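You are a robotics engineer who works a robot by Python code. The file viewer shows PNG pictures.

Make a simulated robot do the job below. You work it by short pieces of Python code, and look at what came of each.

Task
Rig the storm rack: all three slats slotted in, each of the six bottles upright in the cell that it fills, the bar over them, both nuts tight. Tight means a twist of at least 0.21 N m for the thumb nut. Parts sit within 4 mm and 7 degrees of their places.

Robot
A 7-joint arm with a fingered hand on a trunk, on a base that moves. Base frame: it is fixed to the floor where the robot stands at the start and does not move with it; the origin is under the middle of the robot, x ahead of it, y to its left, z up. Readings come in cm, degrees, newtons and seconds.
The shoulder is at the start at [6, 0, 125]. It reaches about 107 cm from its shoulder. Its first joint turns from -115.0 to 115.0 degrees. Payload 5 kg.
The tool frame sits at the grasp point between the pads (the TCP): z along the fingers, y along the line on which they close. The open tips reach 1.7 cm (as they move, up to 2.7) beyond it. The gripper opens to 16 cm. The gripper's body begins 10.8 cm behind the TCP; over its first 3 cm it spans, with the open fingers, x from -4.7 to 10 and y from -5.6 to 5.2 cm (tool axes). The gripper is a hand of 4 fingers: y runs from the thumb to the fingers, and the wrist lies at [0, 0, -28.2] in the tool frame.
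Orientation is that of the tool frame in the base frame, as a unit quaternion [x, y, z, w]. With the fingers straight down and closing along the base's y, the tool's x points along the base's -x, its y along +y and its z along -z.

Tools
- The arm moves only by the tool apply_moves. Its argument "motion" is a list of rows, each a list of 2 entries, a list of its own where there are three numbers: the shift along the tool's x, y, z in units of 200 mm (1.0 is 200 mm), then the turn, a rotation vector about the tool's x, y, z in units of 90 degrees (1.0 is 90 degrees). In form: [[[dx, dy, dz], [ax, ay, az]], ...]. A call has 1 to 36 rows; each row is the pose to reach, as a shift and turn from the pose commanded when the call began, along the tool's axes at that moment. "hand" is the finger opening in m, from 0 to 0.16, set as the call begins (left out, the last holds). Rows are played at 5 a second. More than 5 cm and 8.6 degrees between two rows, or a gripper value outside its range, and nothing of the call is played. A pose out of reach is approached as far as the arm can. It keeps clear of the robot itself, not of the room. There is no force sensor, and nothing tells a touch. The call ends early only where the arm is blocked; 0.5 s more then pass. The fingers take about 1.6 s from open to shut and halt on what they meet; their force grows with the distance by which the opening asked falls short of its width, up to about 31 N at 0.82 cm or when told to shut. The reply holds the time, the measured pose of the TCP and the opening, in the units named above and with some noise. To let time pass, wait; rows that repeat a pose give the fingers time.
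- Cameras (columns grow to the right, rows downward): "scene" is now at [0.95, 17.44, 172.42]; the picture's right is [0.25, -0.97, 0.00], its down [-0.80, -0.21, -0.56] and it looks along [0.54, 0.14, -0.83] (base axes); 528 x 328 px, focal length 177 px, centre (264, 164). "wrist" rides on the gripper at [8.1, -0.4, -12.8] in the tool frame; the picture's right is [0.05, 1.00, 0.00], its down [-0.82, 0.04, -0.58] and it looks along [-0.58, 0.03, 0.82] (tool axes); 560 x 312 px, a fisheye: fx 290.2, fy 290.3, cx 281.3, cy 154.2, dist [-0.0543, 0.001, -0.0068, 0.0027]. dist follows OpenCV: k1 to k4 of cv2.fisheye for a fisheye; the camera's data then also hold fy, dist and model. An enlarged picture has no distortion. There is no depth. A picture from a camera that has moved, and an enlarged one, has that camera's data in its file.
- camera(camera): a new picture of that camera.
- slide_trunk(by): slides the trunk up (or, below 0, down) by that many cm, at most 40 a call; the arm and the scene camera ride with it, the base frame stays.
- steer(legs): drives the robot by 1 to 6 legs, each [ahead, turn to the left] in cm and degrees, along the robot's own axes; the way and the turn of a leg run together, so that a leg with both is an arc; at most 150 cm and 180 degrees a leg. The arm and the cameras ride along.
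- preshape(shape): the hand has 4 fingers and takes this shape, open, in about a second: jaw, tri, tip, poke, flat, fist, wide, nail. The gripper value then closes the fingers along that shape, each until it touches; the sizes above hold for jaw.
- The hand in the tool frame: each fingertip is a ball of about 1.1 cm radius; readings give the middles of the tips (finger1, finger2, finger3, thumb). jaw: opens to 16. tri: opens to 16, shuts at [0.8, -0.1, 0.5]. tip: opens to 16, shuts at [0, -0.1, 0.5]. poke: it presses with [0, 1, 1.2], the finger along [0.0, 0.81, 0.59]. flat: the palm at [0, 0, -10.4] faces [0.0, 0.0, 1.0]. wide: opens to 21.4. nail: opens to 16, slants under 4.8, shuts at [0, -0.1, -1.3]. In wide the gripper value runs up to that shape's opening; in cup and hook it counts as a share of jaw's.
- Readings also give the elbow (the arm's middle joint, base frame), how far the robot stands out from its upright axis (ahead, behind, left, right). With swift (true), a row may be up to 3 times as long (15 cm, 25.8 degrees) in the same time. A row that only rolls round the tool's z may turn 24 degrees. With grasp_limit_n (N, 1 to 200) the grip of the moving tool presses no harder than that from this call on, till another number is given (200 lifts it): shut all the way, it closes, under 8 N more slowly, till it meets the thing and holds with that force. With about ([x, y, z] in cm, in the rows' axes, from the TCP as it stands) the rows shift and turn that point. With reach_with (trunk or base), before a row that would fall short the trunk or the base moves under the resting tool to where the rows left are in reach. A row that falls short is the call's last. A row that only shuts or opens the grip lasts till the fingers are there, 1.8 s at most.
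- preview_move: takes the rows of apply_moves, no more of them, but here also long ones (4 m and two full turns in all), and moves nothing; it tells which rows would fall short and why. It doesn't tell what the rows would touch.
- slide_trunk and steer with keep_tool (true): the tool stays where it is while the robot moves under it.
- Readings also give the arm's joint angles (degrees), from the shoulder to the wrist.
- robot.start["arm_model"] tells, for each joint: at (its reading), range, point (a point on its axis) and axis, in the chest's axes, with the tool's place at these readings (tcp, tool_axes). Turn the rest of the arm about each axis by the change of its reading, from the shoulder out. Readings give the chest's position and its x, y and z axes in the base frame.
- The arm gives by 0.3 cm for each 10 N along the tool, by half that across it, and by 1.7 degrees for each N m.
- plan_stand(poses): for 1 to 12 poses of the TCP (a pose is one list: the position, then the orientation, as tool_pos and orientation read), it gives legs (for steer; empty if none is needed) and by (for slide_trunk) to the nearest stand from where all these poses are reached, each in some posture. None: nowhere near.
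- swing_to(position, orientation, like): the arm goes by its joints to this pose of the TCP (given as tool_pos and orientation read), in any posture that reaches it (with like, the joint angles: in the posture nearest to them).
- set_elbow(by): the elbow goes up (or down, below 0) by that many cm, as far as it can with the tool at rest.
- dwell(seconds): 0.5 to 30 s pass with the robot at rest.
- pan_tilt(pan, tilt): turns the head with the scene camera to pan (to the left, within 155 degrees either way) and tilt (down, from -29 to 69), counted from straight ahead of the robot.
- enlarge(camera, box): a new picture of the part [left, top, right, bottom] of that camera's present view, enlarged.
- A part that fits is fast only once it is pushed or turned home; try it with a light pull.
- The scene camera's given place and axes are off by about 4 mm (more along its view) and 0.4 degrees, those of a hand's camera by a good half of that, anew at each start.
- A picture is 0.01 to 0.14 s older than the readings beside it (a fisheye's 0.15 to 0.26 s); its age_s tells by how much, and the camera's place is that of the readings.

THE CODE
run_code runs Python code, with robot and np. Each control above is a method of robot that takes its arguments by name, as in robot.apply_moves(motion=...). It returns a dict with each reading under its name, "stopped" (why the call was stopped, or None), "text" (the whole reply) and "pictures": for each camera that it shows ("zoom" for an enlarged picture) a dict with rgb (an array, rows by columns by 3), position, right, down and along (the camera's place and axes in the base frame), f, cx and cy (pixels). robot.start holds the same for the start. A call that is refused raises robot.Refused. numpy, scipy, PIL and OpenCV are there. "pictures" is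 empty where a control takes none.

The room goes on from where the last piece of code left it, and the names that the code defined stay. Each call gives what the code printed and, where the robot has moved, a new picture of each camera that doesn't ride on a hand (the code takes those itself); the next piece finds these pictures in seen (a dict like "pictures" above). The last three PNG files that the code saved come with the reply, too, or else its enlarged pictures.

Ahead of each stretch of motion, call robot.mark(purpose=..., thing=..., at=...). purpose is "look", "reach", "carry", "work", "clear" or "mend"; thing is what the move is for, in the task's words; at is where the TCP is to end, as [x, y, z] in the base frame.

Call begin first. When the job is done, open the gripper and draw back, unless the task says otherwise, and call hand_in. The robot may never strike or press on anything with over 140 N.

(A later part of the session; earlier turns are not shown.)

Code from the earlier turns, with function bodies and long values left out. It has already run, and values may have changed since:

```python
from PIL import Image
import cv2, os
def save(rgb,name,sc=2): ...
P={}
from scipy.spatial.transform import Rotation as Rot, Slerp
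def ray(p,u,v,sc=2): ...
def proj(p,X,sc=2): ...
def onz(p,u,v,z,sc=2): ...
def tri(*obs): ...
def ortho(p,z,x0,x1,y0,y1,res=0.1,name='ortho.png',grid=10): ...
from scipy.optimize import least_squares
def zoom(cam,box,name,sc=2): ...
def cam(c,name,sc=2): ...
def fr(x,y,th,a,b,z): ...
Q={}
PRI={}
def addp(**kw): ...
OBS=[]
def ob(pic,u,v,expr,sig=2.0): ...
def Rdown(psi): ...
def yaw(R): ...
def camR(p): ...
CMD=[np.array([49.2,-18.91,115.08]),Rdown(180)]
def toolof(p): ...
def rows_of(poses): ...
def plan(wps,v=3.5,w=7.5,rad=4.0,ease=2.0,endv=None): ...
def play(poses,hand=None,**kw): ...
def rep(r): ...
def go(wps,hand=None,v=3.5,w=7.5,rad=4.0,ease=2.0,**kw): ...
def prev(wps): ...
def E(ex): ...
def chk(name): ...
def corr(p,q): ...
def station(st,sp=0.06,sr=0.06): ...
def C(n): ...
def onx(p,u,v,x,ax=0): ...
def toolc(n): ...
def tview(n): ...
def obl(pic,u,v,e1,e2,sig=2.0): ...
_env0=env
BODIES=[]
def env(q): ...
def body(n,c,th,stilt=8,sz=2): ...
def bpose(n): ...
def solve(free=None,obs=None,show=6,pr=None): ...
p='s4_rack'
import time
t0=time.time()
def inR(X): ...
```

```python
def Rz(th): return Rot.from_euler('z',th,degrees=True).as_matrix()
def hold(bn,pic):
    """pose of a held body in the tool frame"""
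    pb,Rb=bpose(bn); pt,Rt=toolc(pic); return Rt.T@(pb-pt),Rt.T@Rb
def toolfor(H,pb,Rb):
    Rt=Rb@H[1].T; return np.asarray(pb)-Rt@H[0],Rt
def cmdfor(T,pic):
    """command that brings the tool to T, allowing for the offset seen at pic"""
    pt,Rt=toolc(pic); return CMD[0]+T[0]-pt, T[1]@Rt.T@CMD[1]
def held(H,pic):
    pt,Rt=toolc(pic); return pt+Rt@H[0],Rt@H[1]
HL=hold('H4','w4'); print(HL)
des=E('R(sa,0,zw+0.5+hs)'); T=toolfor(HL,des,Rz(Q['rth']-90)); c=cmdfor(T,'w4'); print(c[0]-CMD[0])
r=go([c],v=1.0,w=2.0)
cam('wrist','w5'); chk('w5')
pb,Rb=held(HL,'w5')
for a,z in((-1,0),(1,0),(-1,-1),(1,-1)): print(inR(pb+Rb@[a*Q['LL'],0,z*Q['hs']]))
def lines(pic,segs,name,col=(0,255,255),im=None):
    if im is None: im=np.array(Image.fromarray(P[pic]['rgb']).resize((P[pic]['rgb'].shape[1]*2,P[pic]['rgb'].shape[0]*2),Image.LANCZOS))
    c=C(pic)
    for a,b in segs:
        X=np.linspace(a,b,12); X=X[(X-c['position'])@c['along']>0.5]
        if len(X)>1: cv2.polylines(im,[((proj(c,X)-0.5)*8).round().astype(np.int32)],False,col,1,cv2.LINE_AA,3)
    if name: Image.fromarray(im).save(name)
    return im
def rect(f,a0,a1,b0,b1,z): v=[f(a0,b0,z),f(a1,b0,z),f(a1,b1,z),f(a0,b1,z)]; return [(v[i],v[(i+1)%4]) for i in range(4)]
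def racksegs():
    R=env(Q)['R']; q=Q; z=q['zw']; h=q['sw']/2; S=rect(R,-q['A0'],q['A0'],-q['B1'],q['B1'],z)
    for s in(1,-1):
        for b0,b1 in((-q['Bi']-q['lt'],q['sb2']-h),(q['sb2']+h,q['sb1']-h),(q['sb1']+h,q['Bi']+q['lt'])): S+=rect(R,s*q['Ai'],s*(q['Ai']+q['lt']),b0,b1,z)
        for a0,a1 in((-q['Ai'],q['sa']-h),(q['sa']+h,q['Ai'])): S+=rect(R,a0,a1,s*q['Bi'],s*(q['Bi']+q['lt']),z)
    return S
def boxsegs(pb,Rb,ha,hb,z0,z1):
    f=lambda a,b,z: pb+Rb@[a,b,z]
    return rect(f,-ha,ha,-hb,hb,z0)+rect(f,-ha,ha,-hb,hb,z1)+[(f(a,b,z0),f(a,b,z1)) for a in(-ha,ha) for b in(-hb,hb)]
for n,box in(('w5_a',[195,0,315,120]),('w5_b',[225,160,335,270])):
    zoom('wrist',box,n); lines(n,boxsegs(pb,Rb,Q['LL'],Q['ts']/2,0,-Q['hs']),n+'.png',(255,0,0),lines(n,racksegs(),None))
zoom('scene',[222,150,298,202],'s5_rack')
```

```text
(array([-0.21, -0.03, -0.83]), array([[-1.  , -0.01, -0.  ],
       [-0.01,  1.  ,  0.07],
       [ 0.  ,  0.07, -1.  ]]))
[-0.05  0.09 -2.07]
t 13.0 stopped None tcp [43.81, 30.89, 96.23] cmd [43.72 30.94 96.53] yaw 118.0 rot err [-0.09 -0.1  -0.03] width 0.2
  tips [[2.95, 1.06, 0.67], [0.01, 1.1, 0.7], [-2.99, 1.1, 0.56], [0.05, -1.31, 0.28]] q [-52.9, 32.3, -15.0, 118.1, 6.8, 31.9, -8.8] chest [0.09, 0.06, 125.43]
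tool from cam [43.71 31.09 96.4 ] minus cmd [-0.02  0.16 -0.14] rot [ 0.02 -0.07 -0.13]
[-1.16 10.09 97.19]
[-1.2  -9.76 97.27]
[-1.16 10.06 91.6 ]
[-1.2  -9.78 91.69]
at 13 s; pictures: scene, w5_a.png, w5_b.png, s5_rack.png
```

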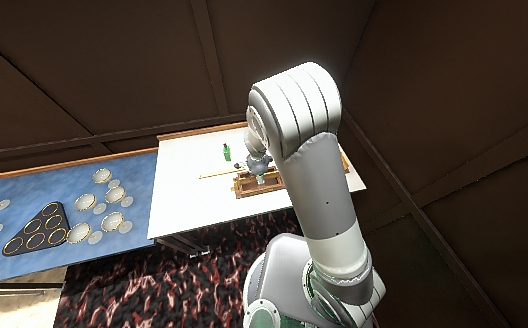

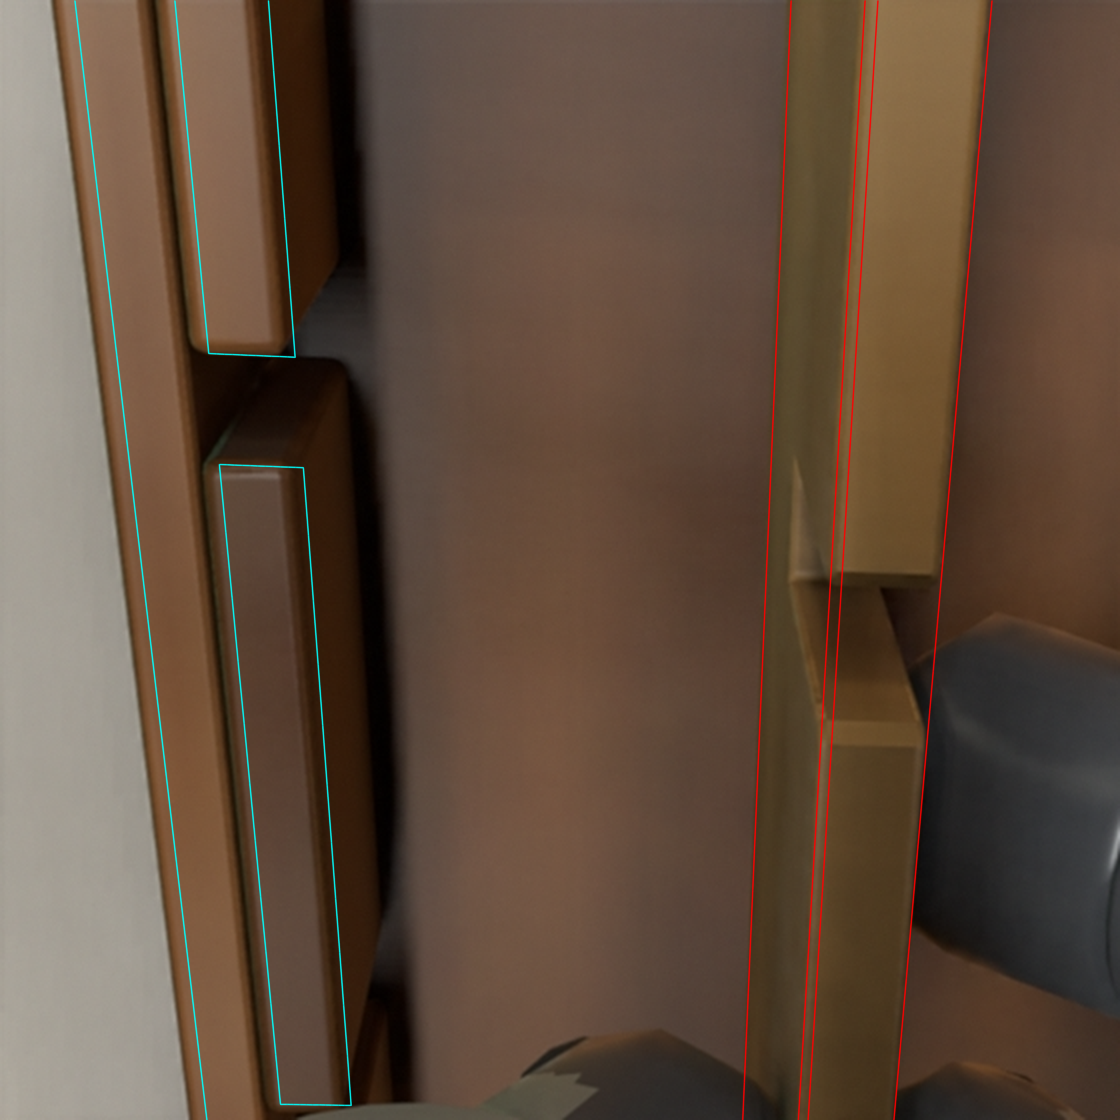

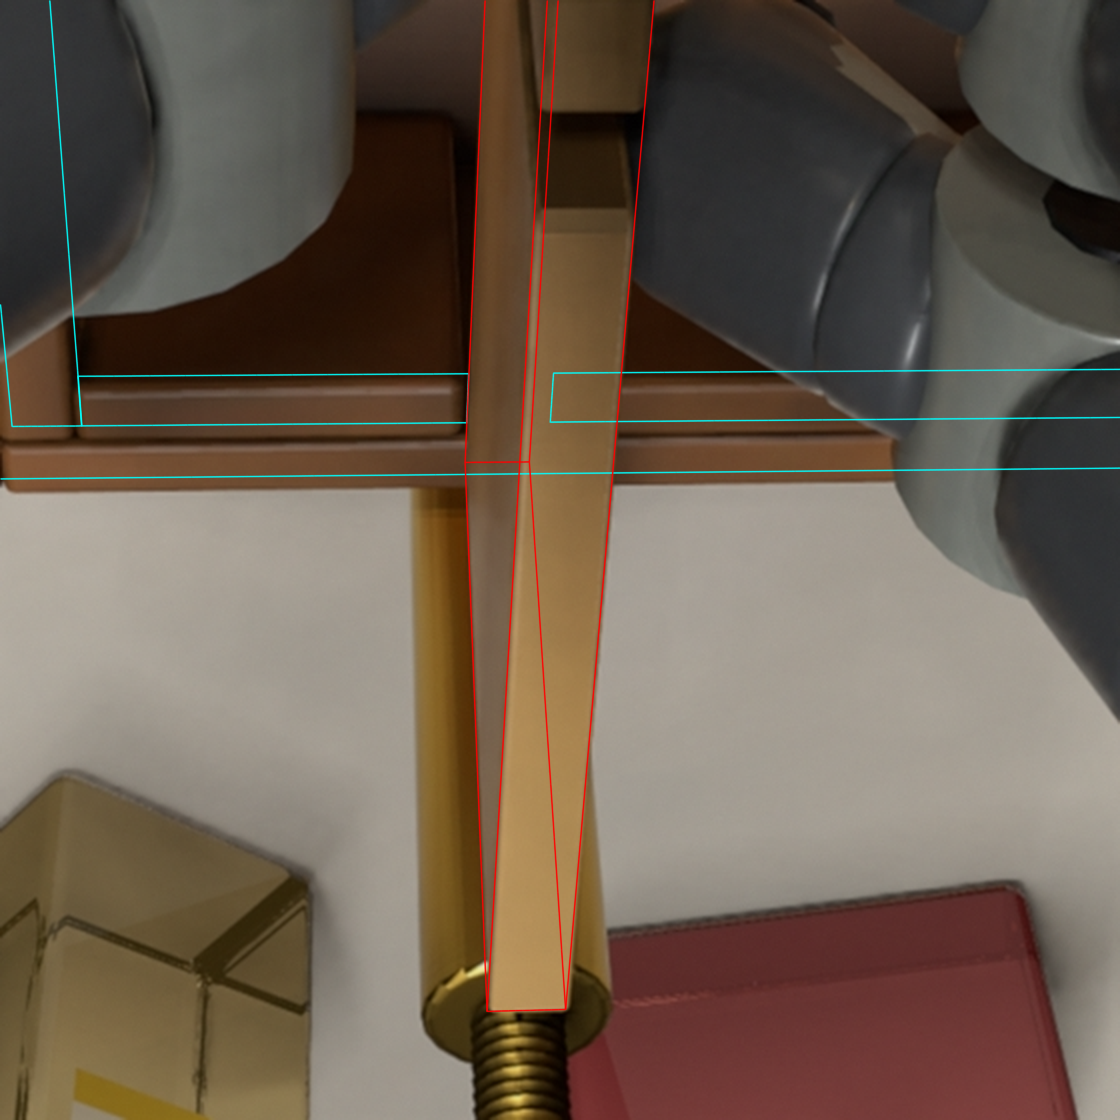

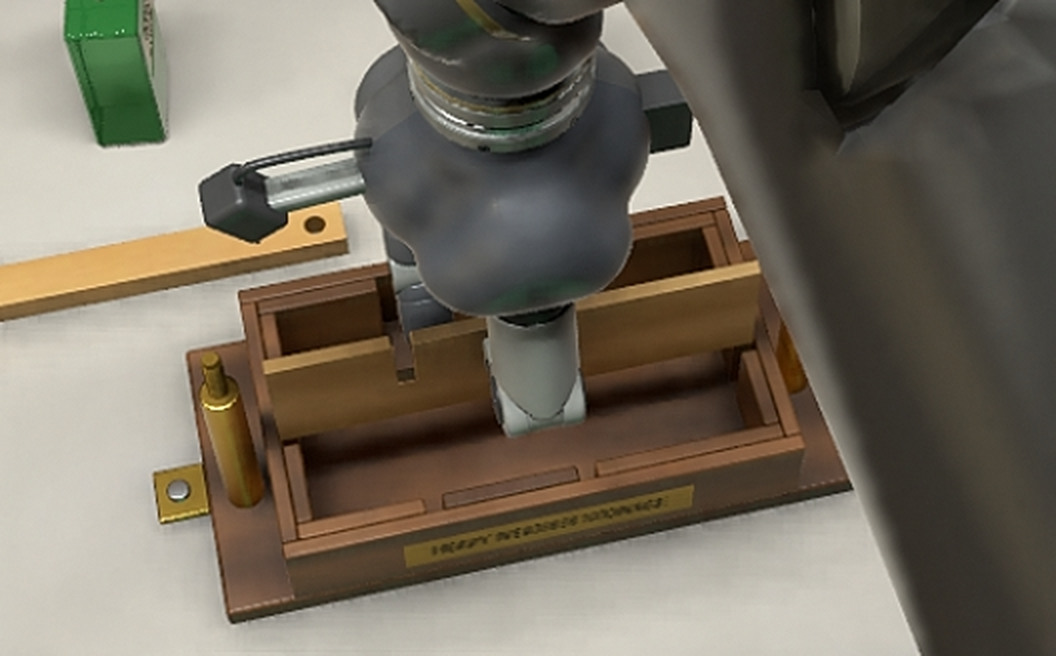

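```python
for k in PRI:
    if k[0]=='w' and '_d' in k: PRI[k]=(0,0.1)
    if k[0]=='w' and '_e' in k: PRI[k]=(0,0.1)
station('w5',0.1,0.1)
p='w5_a'
for u,v,e in [(284,355,'R(-Ai,sb1+sw/2,zw)'),(191,352,'R(-Ai-lt,sb1+sw/2,zw)'),(293,465,'R(-Ai,sb1-sw/2,zw)'),(203,463,'R(-Ai-lt,sb1-sw/2,zw)'),(346,360,'R(-Ai,sb1-sw/2,zb)')]: ob(p,u,v,e,4)
for u,v in [(53,5),(192,1115)]: obl(p,u,v,'R(-A0,B1,zw)','R(-A0,-B1,zw)',3)
p='w5_b'
for u,v,e in [(3,492,'R(-A0,-B1,zw)'),(517,1013,'R(ap,-Bp,zs)'),(464,379,'R(sa-sw/2,-Bi,zw)'),(453,116,'R(sa-sw/2,-Bi,zb)'),(76,438,'R(-Ai-lt,-Bi-lt,zw)')]: ob(p,u,v,e,4)
for u,v in [(200,490),(800,482)]: obl(p,u,v,'R(-A0,-B1,zw)','R(A0,-B1,zw)',3)
for u,v in [(250,380),(700,378)]: obl(p,u,v,'R(-Ai,-Bi,zw)','R(Ai,-Bi,zw)',3)
for u,v in [(250,437),(750,434)]: obl(p,u,v,'R(-Ai,-Bi-lt,zw)','R(Ai,-Bi-lt,zw)',3)
zoom('wrist',[345,0,465,120],'w5_c'); station('w5')
solve(pr=['w5','wt','wr','r','z','H4','sa','A','B','LL','lt'])
HL=hold('H4','w4'); pb,Rb=held(HL,'w5'); chk('w5'); print(toolc('w5')[0]-CMD[0])
for a,z in((-1,0),(1,0),(-1,-1),(1,-1)): print(inR(pb+Rb@[a*Q['LL'],0,z*Q['hs']]))
lines('w5_c',racksegs(),'w5_c.png')
lines('s5_rack',boxsegs(pb,Rb,Q['LL'],Q['ts']/2,0,-Q['hs']),'s5_rack.png',(255,0,0),lines('s5_rack',racksegs(),None));
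```

```text
wtx=-0.11±0.11, wrx=0.11±0.10, wty=0.06±0.13, wry=-0.34±0.11, wtz=0.07±0.14, wrz=0.05±0.13, zt=85.95±0.21, rx=44.82±0.10, ry=31.29±0.10, rth=27.90±0.15, A0=6.34±0.02, B0=13.46±0.04, zb=87.00±0.20, B1=10.71±0.04, zw=91.02±0.19, Ai=5.01±0.02, Bi=9.36±0.03, Bp=11.92±0.04, zs=95.79±0.19, zp=98.35±0.19, Bs=14.74±0.06, zsc=86.54±0.21, sa=-1.07±0.03, ztr=87.14±0.21, LL=9.91±0.04, zn=88.66±0.28, zc=98.33±0.19, H4x=43.97±0.10, H4y=30.74±0.10, H4z=99.17±0.19, H4th=-62.26±0.16, H4pi=0.14±0.26, H4ro=-3.83±0.18, lt=0.65±0.02, zbar=87.23±0.22, w5_dx=0.04±0.08, w5_ex=0.01±0.09, w5_dy=-0.01±0.07, w5_ey=0.03±0.09, w5_dz=-0.12±0.08, w5_ez=-0.12±0.10
rms 1.8190938532252374
w5_b (76, 438) R(-Ai-lt,-Bi-lt,zw) [-69.99   0.4 ]
w5_b (3, 492) R(-A0,-B1,zw) [-65.25  -0.2 ]
w2_end (547, 116) L(Ln2+nw/2,-ts/2,ztr+hs) [  0.08 -13.06]
w2_end (653, 119) L(Ln2+nw/2,ts/2,ztr+hs) [  3.36 -11.36]
w0_rack2 (445, 1093) R(A0,-B0,zb) [-2.82  3.27]
w5_b (453, 116) R(sa-sw/2,-Bi,zb) [ 0.23 -7.92]
tool from cam [43.71 31.09 96.4 ] minus cmd [-0.02  0.16 -0.14] rot [ 0.02 -0.07 -0.13]
[ 0.01  0.14 -0.26]
[-1.05 10.03 97.07]
[-1.17 -9.8  97.15]
[-1.05 10.   91.48]
[-1.17 -9.82 91.57]
at 13 s; pictures: w5_c.png, s5_rack.png
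```

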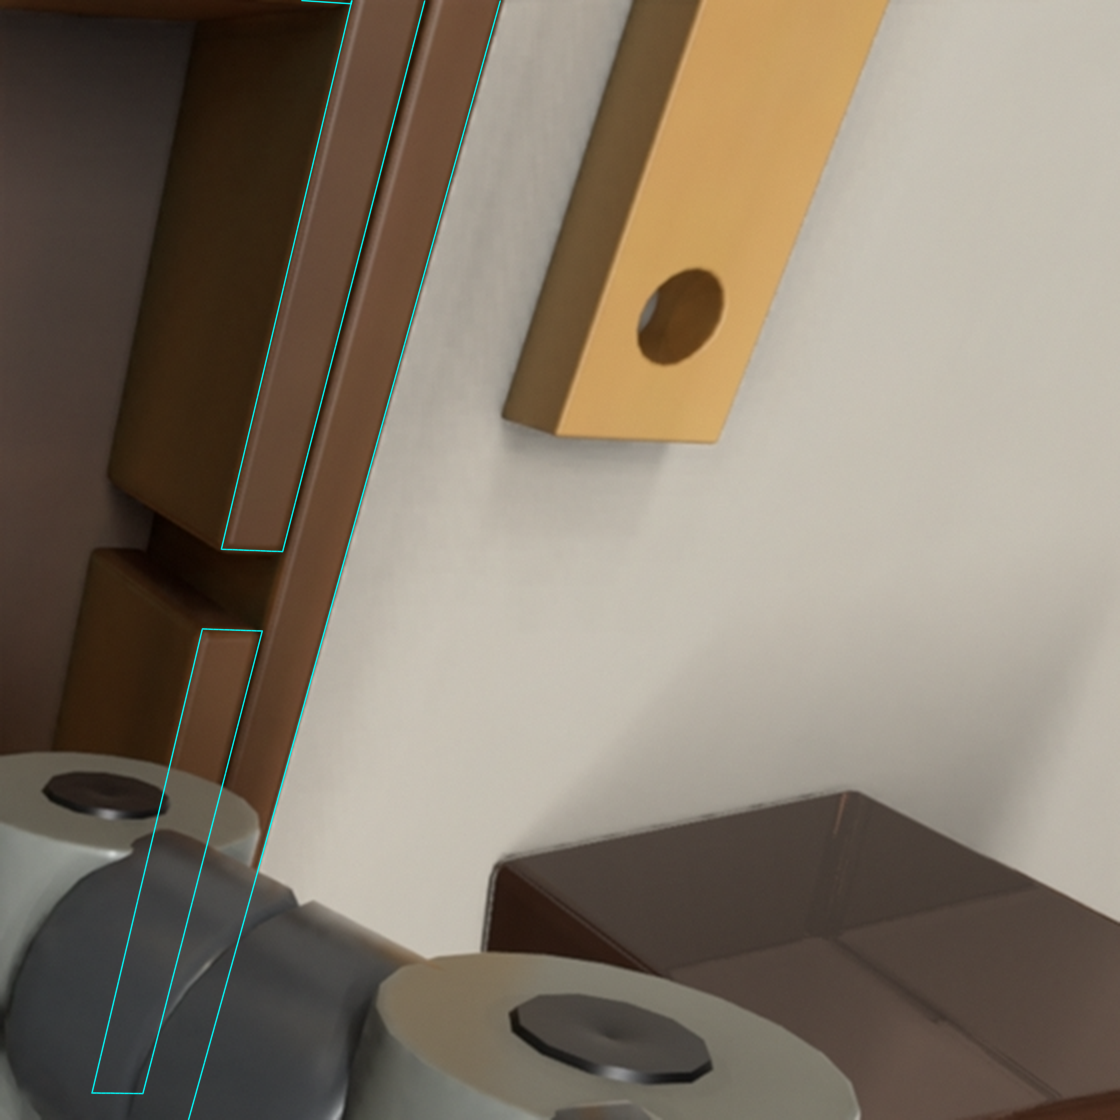

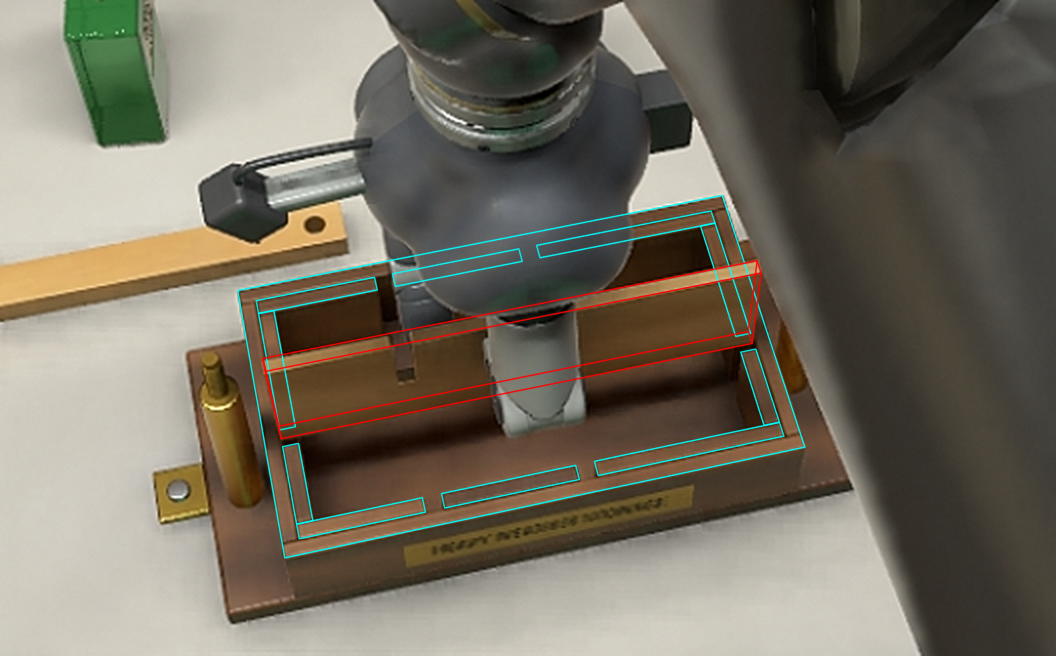

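```python
def drop(pic,*uv): OBS[:]=[o for o in OBS if not(o[0]==pic and (o[1],o[2]) in uv)]
drop('w5_b',(76,438),(3,492)); drop('w2_end',(547,116),(653,119))
ob('w5_b',76,438,'R(-Ai,-Bi-lt,zw)',4); ob('w5_b',3,492,'R(-Ai-lt,-B1,zw)',4)
p='w5_c'
for u,v,e in [(221,549,'R(Ai,sb1+sw/2,zw)'),(281,551,'R(Ai+lt,sb1+sw/2,zw)'),(201,629,'R(Ai,sb1-sw/2,zw)'),(261,631,'R(Ai+lt,sb1-sw/2,zw)'),(93,549,'R(Ai,sb1-sw/2,zb)'),(107,475,'R(Ai,sb1+sw/2,zb)'),(681,317,'V(bx,by,zbar)')]: ob(p,u,v,e,3.5)
for u,v in [(502,5),(259,860)]: obl(p,u,v,'R(A0,B1,zw)','R(A0,-B1,zw)',3)
solve(pr=['w5','wt','wr','r','z','H4','sa','A','B','LL','lt'],show=3)
HL=hold('H4','w4'); pb,Rb=held(HL,'w5')
for a,z in((-1,0),(1,0),(-1,-1),(1,-1)): print(inR(pb+Rb@[a*Q['LL'],0,z*Q['hs']]))
Rd=Rz(Q['rth']-90)
c1=cmdfor(toolfor(HL,E('R(sa,0,zw+0.3+hs)'),Rd),'w5'); c2=cmdfor(toolfor(HL,E('R(sa,0,zb+0.05+hs)'),Rd),'w5'); print(c1[0]-CMD[0],c2[0]-CMD[0])
ps=[c1]+[(c1[0]+(c2[0]-c1[0])*f,c2[1]) for f in (0.04,0.11,0.21,0.35,0.52,0.70,0.85,0.95,1.0)]
r=play(ps)
cam('wrist','w6'); chk('w6'); zoom('scene',[222,150,298,202],'s6_rack')
```

```text
wtx=-0.13±0.11, wrx=0.17±0.09, wty=0.06±0.13, wry=-0.30±0.11, wtz=0.08±0.14, wrz=0.06±0.13, zt=85.93±0.22, rx=44.81±0.10, ry=31.30±0.10, rth=27.85±0.15, A0=6.35±0.02, B0=13.47±0.04, zb=86.99±0.20, B1=10.71±0.04, zw=91.00±0.20, Ai=5.01±0.02, Bi=9.36±0.03, Bp=11.92±0.04, zs=95.77±0.19, zp=98.33±0.19, Bs=14.75±0.06, zsc=86.52±0.21, sa=-1.04±0.03, ztr=87.08±0.21, LL=9.92±0.04, zn=88.61±0.28, zc=98.31±0.19, H4x=43.96±0.10, H4y=30.74±0.10, H4z=99.20±0.19, H4th=-62.26±0.16, H4pi=0.36±0.25, H4ro=-3.78±0.18, lt=0.66±0.01, zbar=87.21±0.22, w5_dx=0.04±0.08, w5_ex=0.02±0.08, w5_dy=-0.02±0.07, w5_ey=0.01±0.09, w5_dz=-0.13±0.07, w5_ez=-0.05±0.07
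rms 0.7474182754888246
w0_rack2 (445, 1093) R(A0,-B0,zb) [-2.72  3.33]
w1_nut (769, 125) S1(Sn+nw/2,ts/2,ztr+nd) [-0.99  6.55]
w5_b (453, 116) R(sa-sw/2,-Bi,zb) [-0.8  -7.23]
[-1.08 10.03 97.13]
[-1.14 -9.81 97.14]
[-1.07 10.03 91.55]
[-1.13 -9.81 91.56]
[ 0.11 -0.07 -0.26] [ 0.11 -0.07 -4.51]
t 15.1 stopped None tcp [43.84, 30.78, 91.93] cmd [43.83 30.87 92.02] yaw 117.9 rot err [-0.24  0.01  0.21] width 0.21
  tips [[2.95, 1.06, 0.67], [0.01, 1.1, 0.7], [-2.99, 1.1, 0.56], [0.05, -1.31, 0.28]] q [-50.3, 37.7, -12.2, 117.5, 10.1, 26.0, -8.9] chest [0.06, 0.05, 125.44]
tool from cam [43.94 30.95 91.97] minus cmd [ 0.11  0.08 -0.05] rot [-0.25 -0.21  0.09]
at 15 s; pictures: scene, w6.png, s6_rack.png
```

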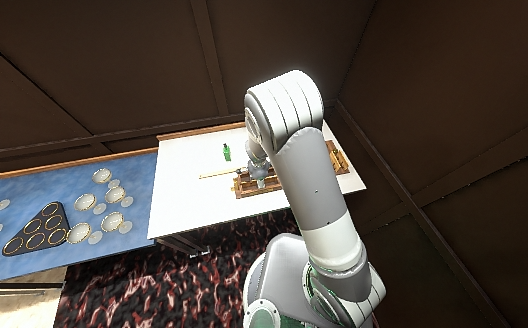

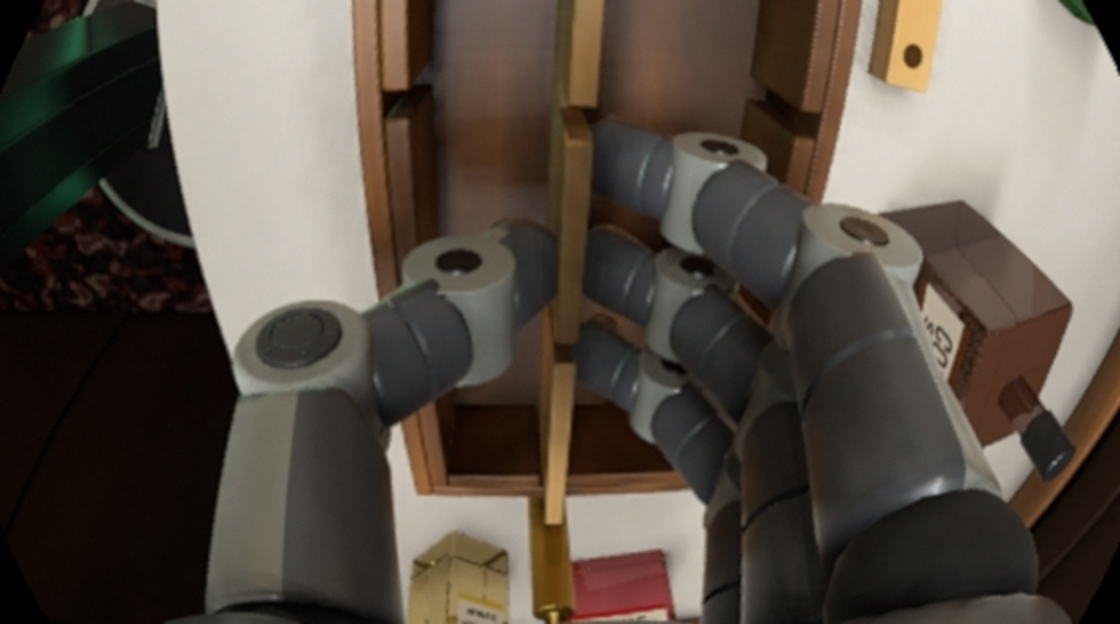

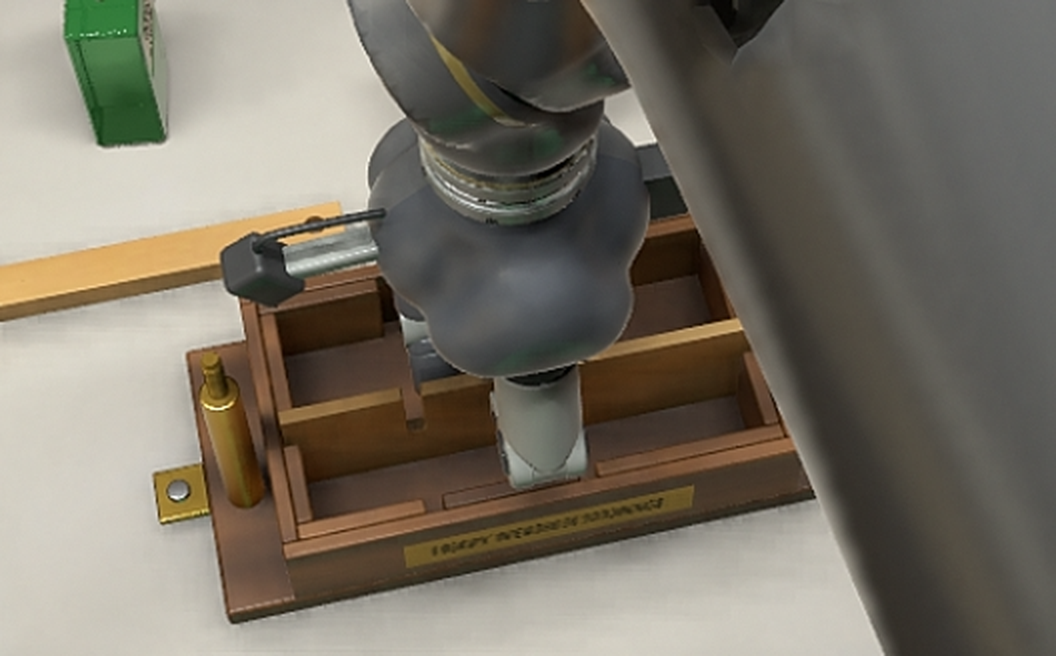

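```python
OFF=np.array([0.07,0.09,-0.22])
gS=E('S1(0.48,0,ztr+hs-0.35)'); Rg=Rdown(180+Q['S1th']-0.25); gS=gS+Rg[:,1]*0.08-OFF
robot.mark(purpose='clear',thing='long slat',at=(CMD[0]+[0,0,11]).round(1).tolist())
r=play([(CMD[0],CMD[1])],hand=2.0)
robot.mark(purpose='reach',thing='first short slat',at=gS.round(1).tolist())
p0=CMD[0].copy(); R0=CMD[1].copy()
wps=[(p0+[0,0,2.5],R0),(np.r_[p0[:2],104],Rdown(yaw(R0)+3)),(np.r_[gS[:2],103.5],Rg),(gS+[0,0,2.5],Rg),(gS,Rg)]
ps=plan(wps,v=[2,3.5,4.2,2.8,1.4],w=8,rad=[0,5,5,0])
print(len(ps)); r=play(ps)
cam('wrist','w7'); chk('w7'); zoom('wrist',[190,0,400,230],'w7_s'); zoom('scene',[222,150,298,202],'s7_rack')
```

```text
t 16.3 stopped None tcp [43.76, 30.7, 91.81] cmd [43.83 30.87 92.02] yaw 117.9 rot err [-0.2  -0.14  0.2 ] width 1.92
  tips [[3.02, 2.01, 0.69], [0.04, 1.99, 0.7], [-3.0, 2.04, 0.65], [-0.04, -2.24, 0.35]] q [-50.3, 37.9, -12.1, 117.5, 10.1, 25.8, -8.9] chest [0.09, 0.07, 125.43]
21
t 20.9 stopped None tcp [67.6, -6.7, 92.36] cmd [67.63 -6.79 92.53] yaw 206.2 rot err [ 0.11  0.03 -0.09] width 1.95
  tips [[3.02, 2.01, 0.69], [0.04, 1.99, 0.7], [-3.0, 2.04, 0.65], [-0.04, -2.24, 0.35]] q [6.0, 50.7, -0.2, 86.8, -12.7, 49.3, -135.5] chest [-0.01, -0.09, 125.51]
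tool from cam [67.67 -6.54 92.36] minus cmd [ 0.04  0.26 -0.17] rot [ 0.07 -0.16 -0.14]
at 21 s; pictures: scene, w7.png, w7_s.png, s7_rack.png
```

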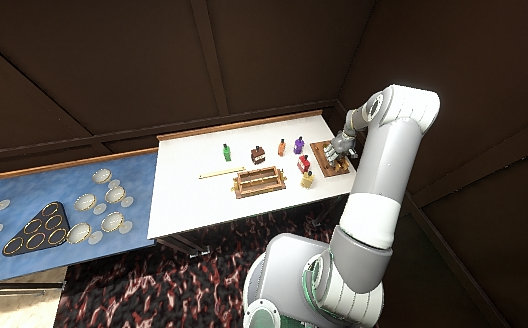

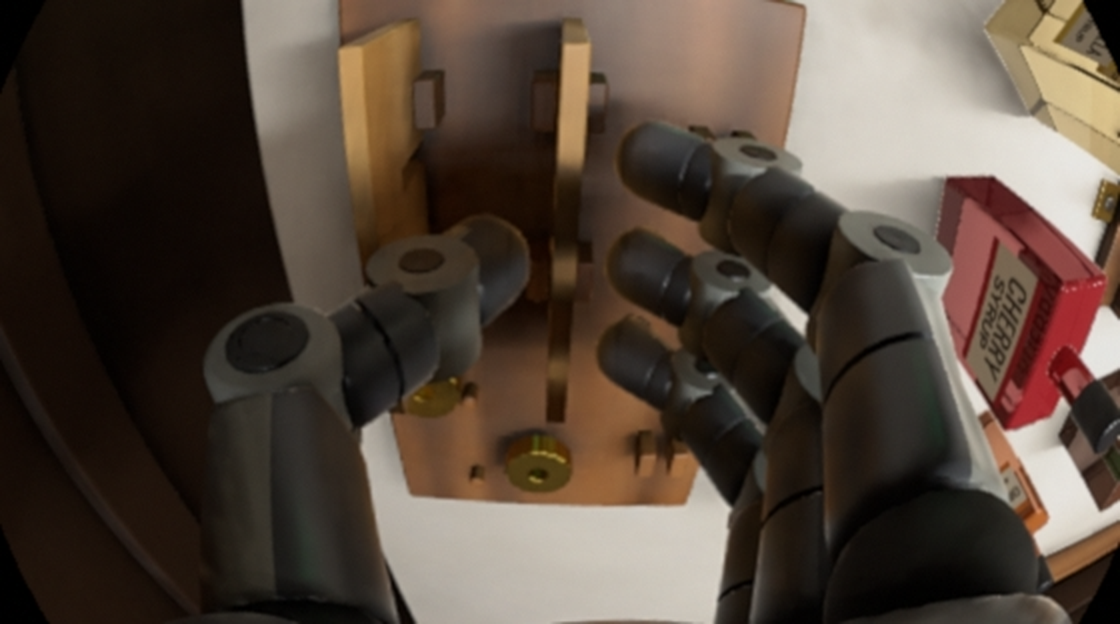

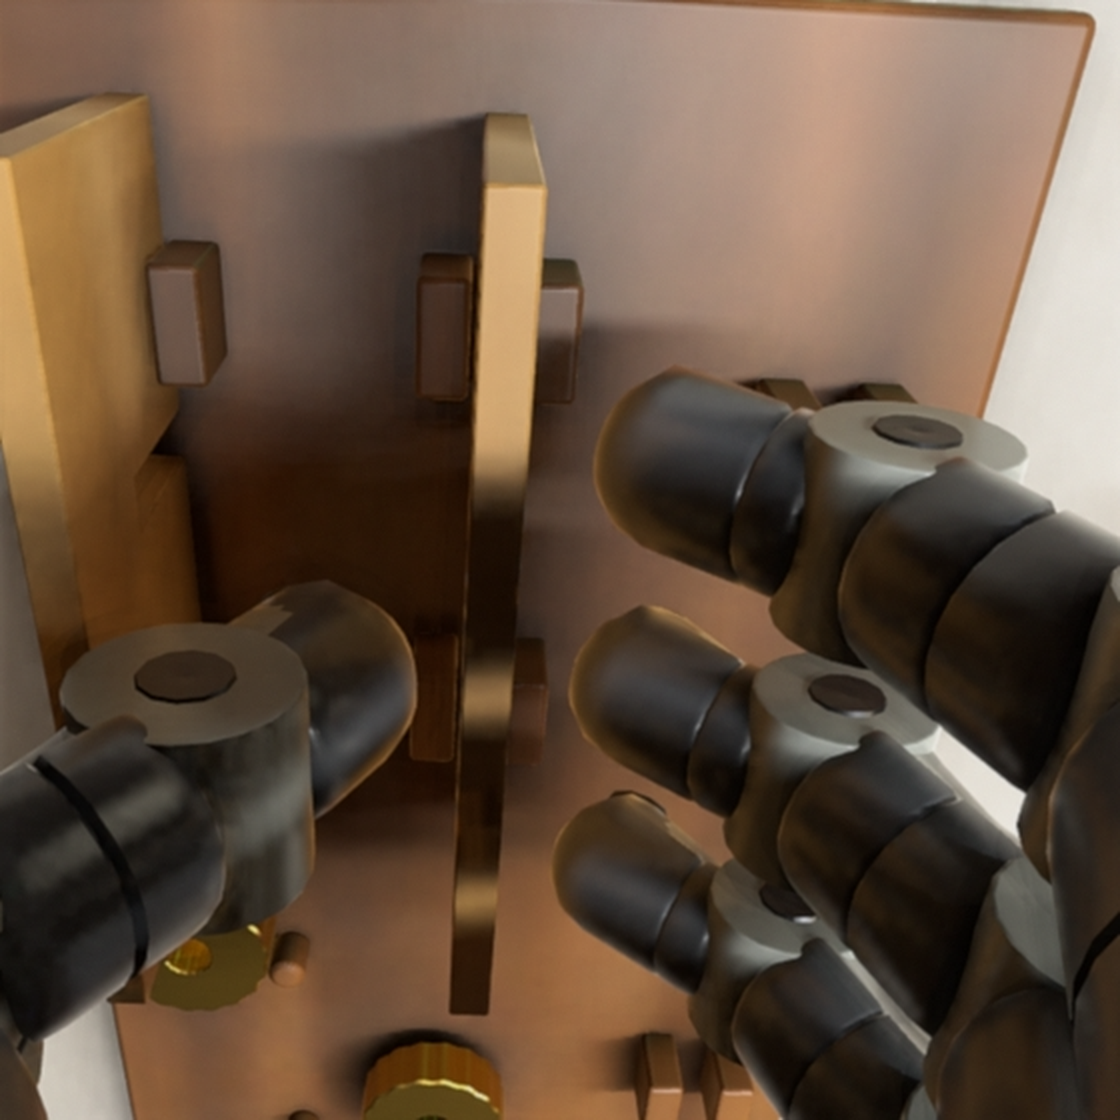

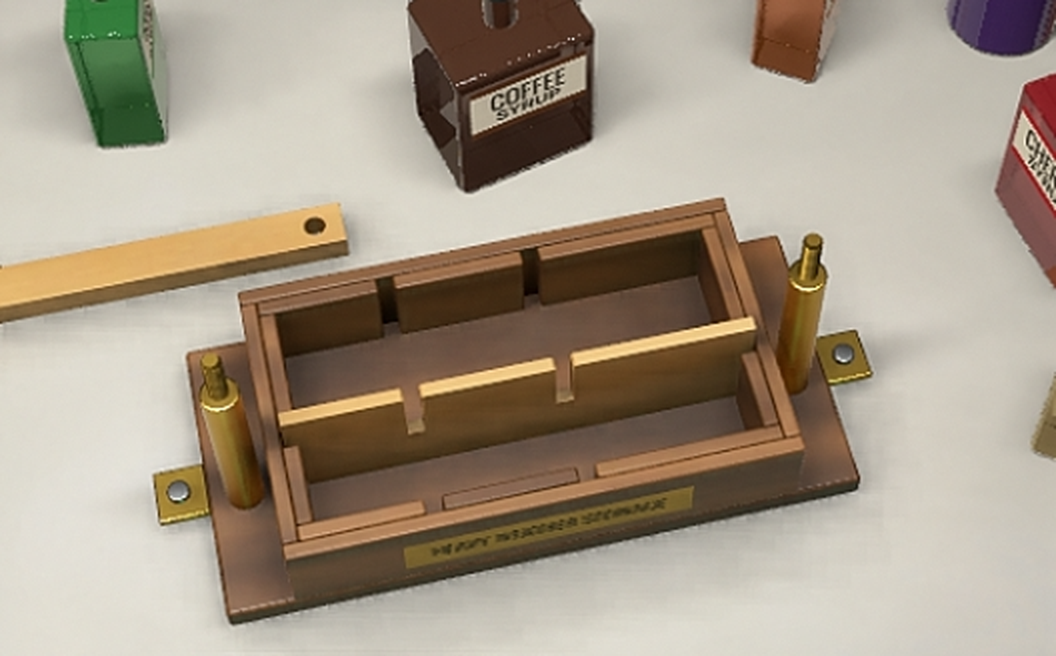

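```python
zoom('wrist',[190,175,300,262],'w7_nuts'); station('w7',0.1,0.1)
p='w7_s'
for u,v,e in [(485,183,'S1(-SL,-ts/2,ztr+hs)'),(547,186,'S1(-SL,ts/2,ztr+hs)'),(450,1013,'S1(SL,-ts/2,ztr+hs)'),(489,1015,'S1(SL,ts/2,ztr+hs)'),(507,114,'S1(-SL,0,ztr)'),(1096,15,'T(-TA,TB,ztr)'),(148,95,'S2(-SL,ts/2,ztr)'),(12,160,'S2(-SL,ts/2,ztr+hs)'),(188,956,'V(n2x,n2y,zn)')]: ob(p,u,v,e,3)
r=play([(CMD[0],CMD[1])],hand=0,grasp_limit_n=22)
Rexp=Rdown(180).T@Rz(0)@Rot.from_euler('x',-3.8,degrees=True).as_matrix(); print(Rexp,HL[1])
Hexp=(np.array([0.48,-0.05,-0.38]),Rexp)
Rd=Rz(Q['rth'])
T=toolfor(Hexp,E('R(0,sb1,zb+2*hs+0.9)'),Rd); T=(T[0]-OFF,Rz(-0.15)@T[1])
robot.mark(purpose='carry',thing='first short slat',at=(T[0]-[0,0,5.2]).round(1).tolist())
p0=CMD[0].copy(); R0=CMD[1].copy()
wps=[(p0+[0,0,3],R0),(np.r_[p0[:2],107.5],R0),(np.r_[T[0][:2],107.5],T[1]),T]
ps=plan(wps,v=[1.5,3.5,4.2,2.4],w=8,rad=[0,5,4.5]); print(len(ps))
r=play(ps)
cam('wrist','w8'); chk('w8'); zoom('wrist',[215,0,335,120],'w8_a'); zoom('wrist',[215,130,335,250],'w8_b'); zoom('scene',[222,150,298,202],'s8_rack')
```

```text
t 22.3 stopped None tcp [67.6, -6.67, 92.35] cmd [67.63 -6.79 92.53] yaw 206.2 rot err [ 0.    0.   -0.09] width 0.16
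  tips [[3.05, 1.02, 0.54], [0.0, 1.02, 0.61], [-3.04, 0.93, 0.6], [-0.04, -1.41, 0.41]] q [6.0, 50.7, -0.2, 86.9, -12.7, 49.3, -135.5] chest [0.0, -0.09, 125.51]
[[-1.    0.    0.  ]
 [ 0.    1.    0.07]
 [ 0.    0.07 -1.  ]] [[-1.   -0.01 -0.  ]
 [-0.01  1.    0.06]
 [ 0.    0.06 -1.  ]]
22
t 27.0 stopped None tcp [43.03, 35.36, 98.65] cmd [43.02 35.49 98.9 ] yaw 207.9 rot err [-0.01  0.13 -0.2 ] width 0.08
  tips [[3.01, 0.92, 0.59], [0.0, 0.94, 0.69], [-3.04, 0.93, 0.6], [-0.04, -1.41, 0.41]] q [-35.0, 32.6, 8.1, 111.0, -11.7, 41.6, -86.1] chest [0.0, -0.07, 125.53]
tool from cam [42.93 35.46 98.84] minus cmd [-0.09 -0.03 -0.06] rot [-0.09  0.02 -0.14]
at 27 s; pictures: scene, w8_a.png, w8_b.png, s8_rack.png
```

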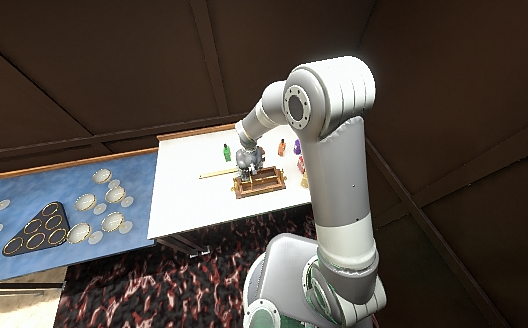

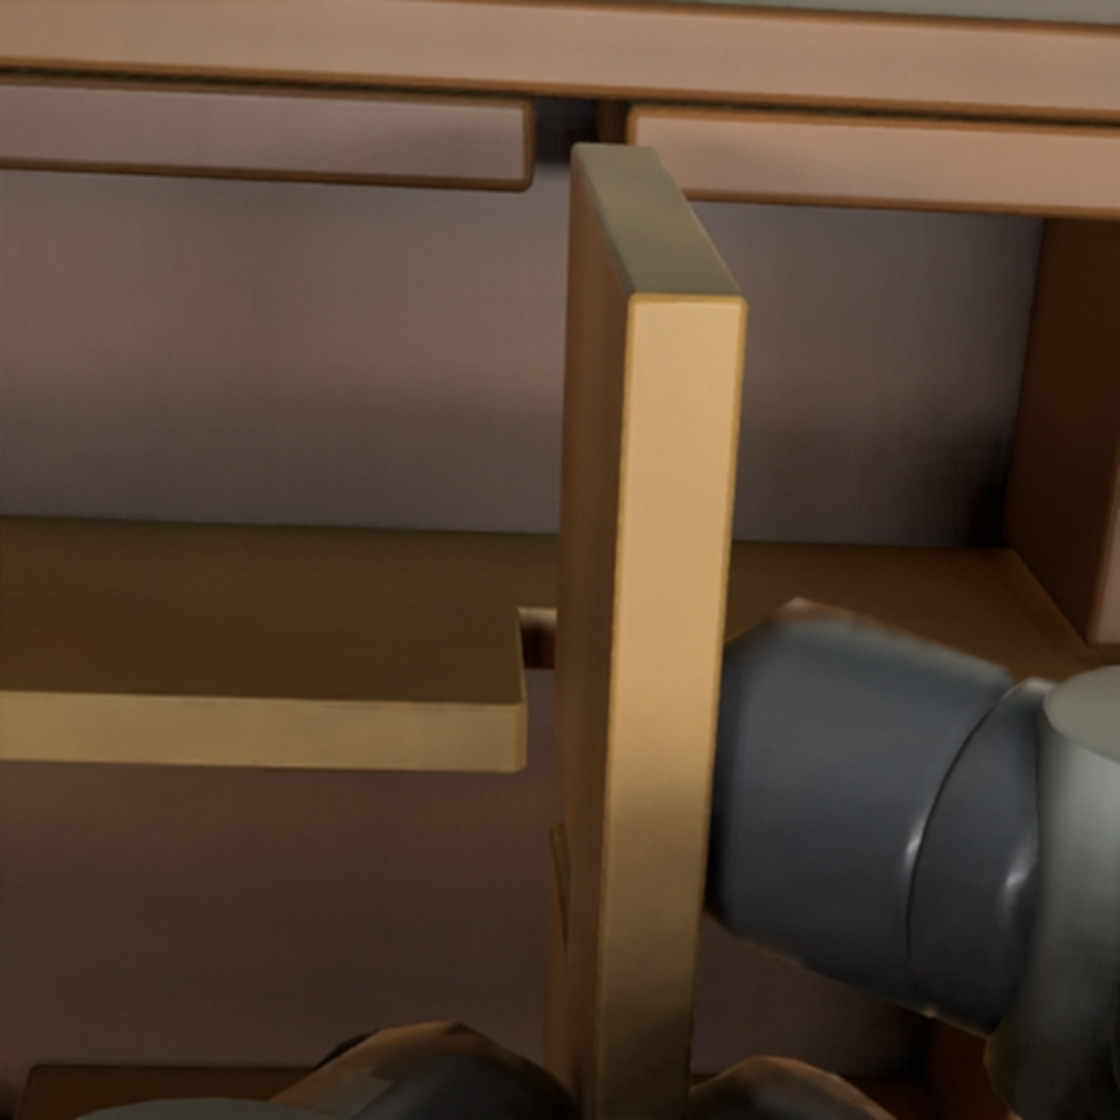

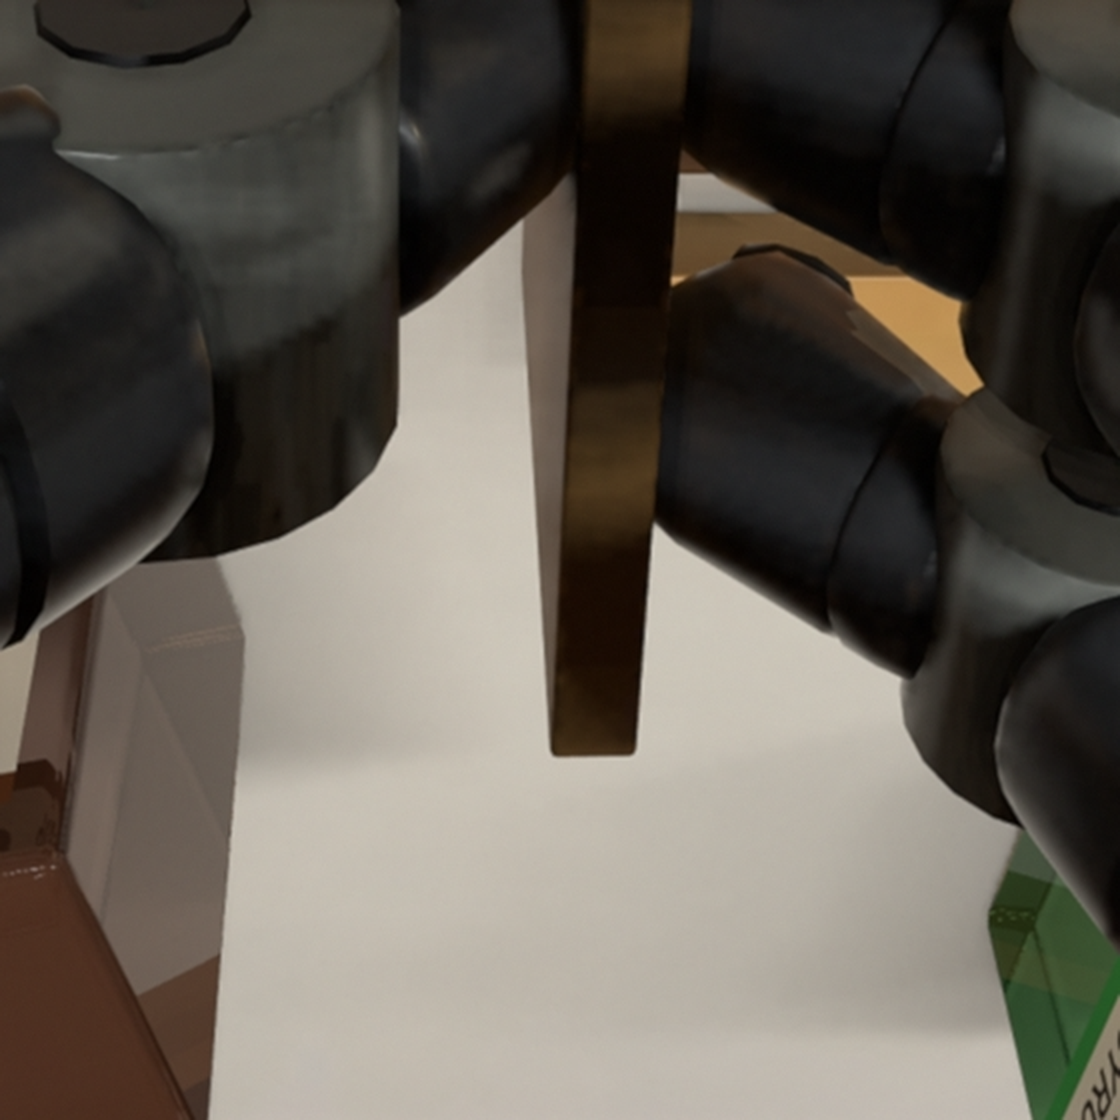

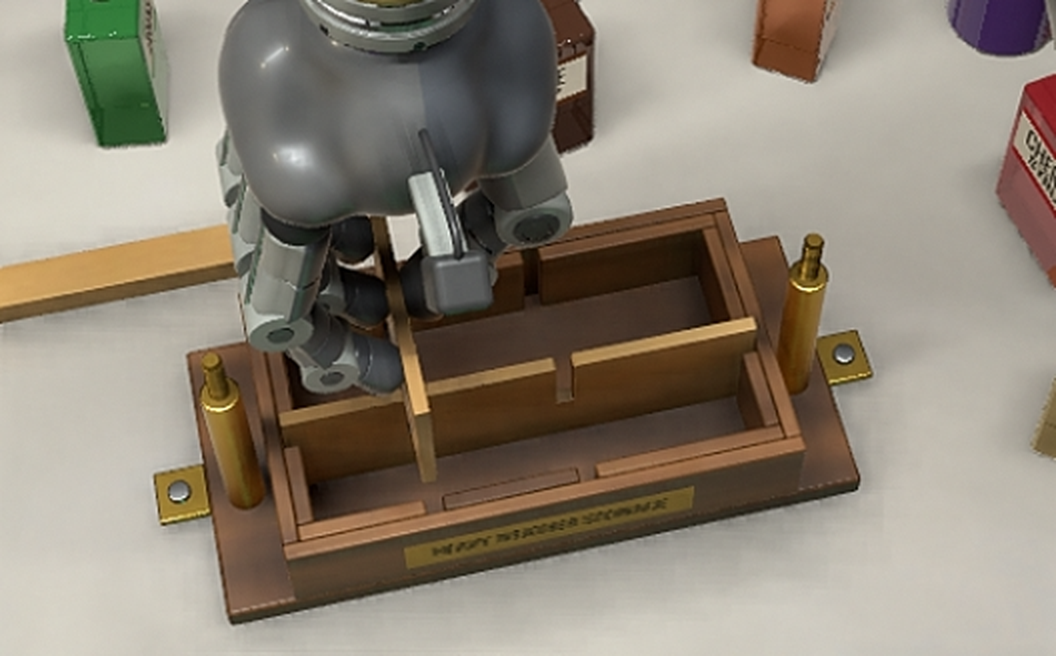

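```python
zoom('wrist',[110,0,230,120],'w8_c'); zoom('wrist',[320,0,440,120],'w8_d'); save(P['w8']['rgb'],'w8.png')
```

```text
at 27 s; pictures: w8_c.png, w8_d.png, w8.png
```

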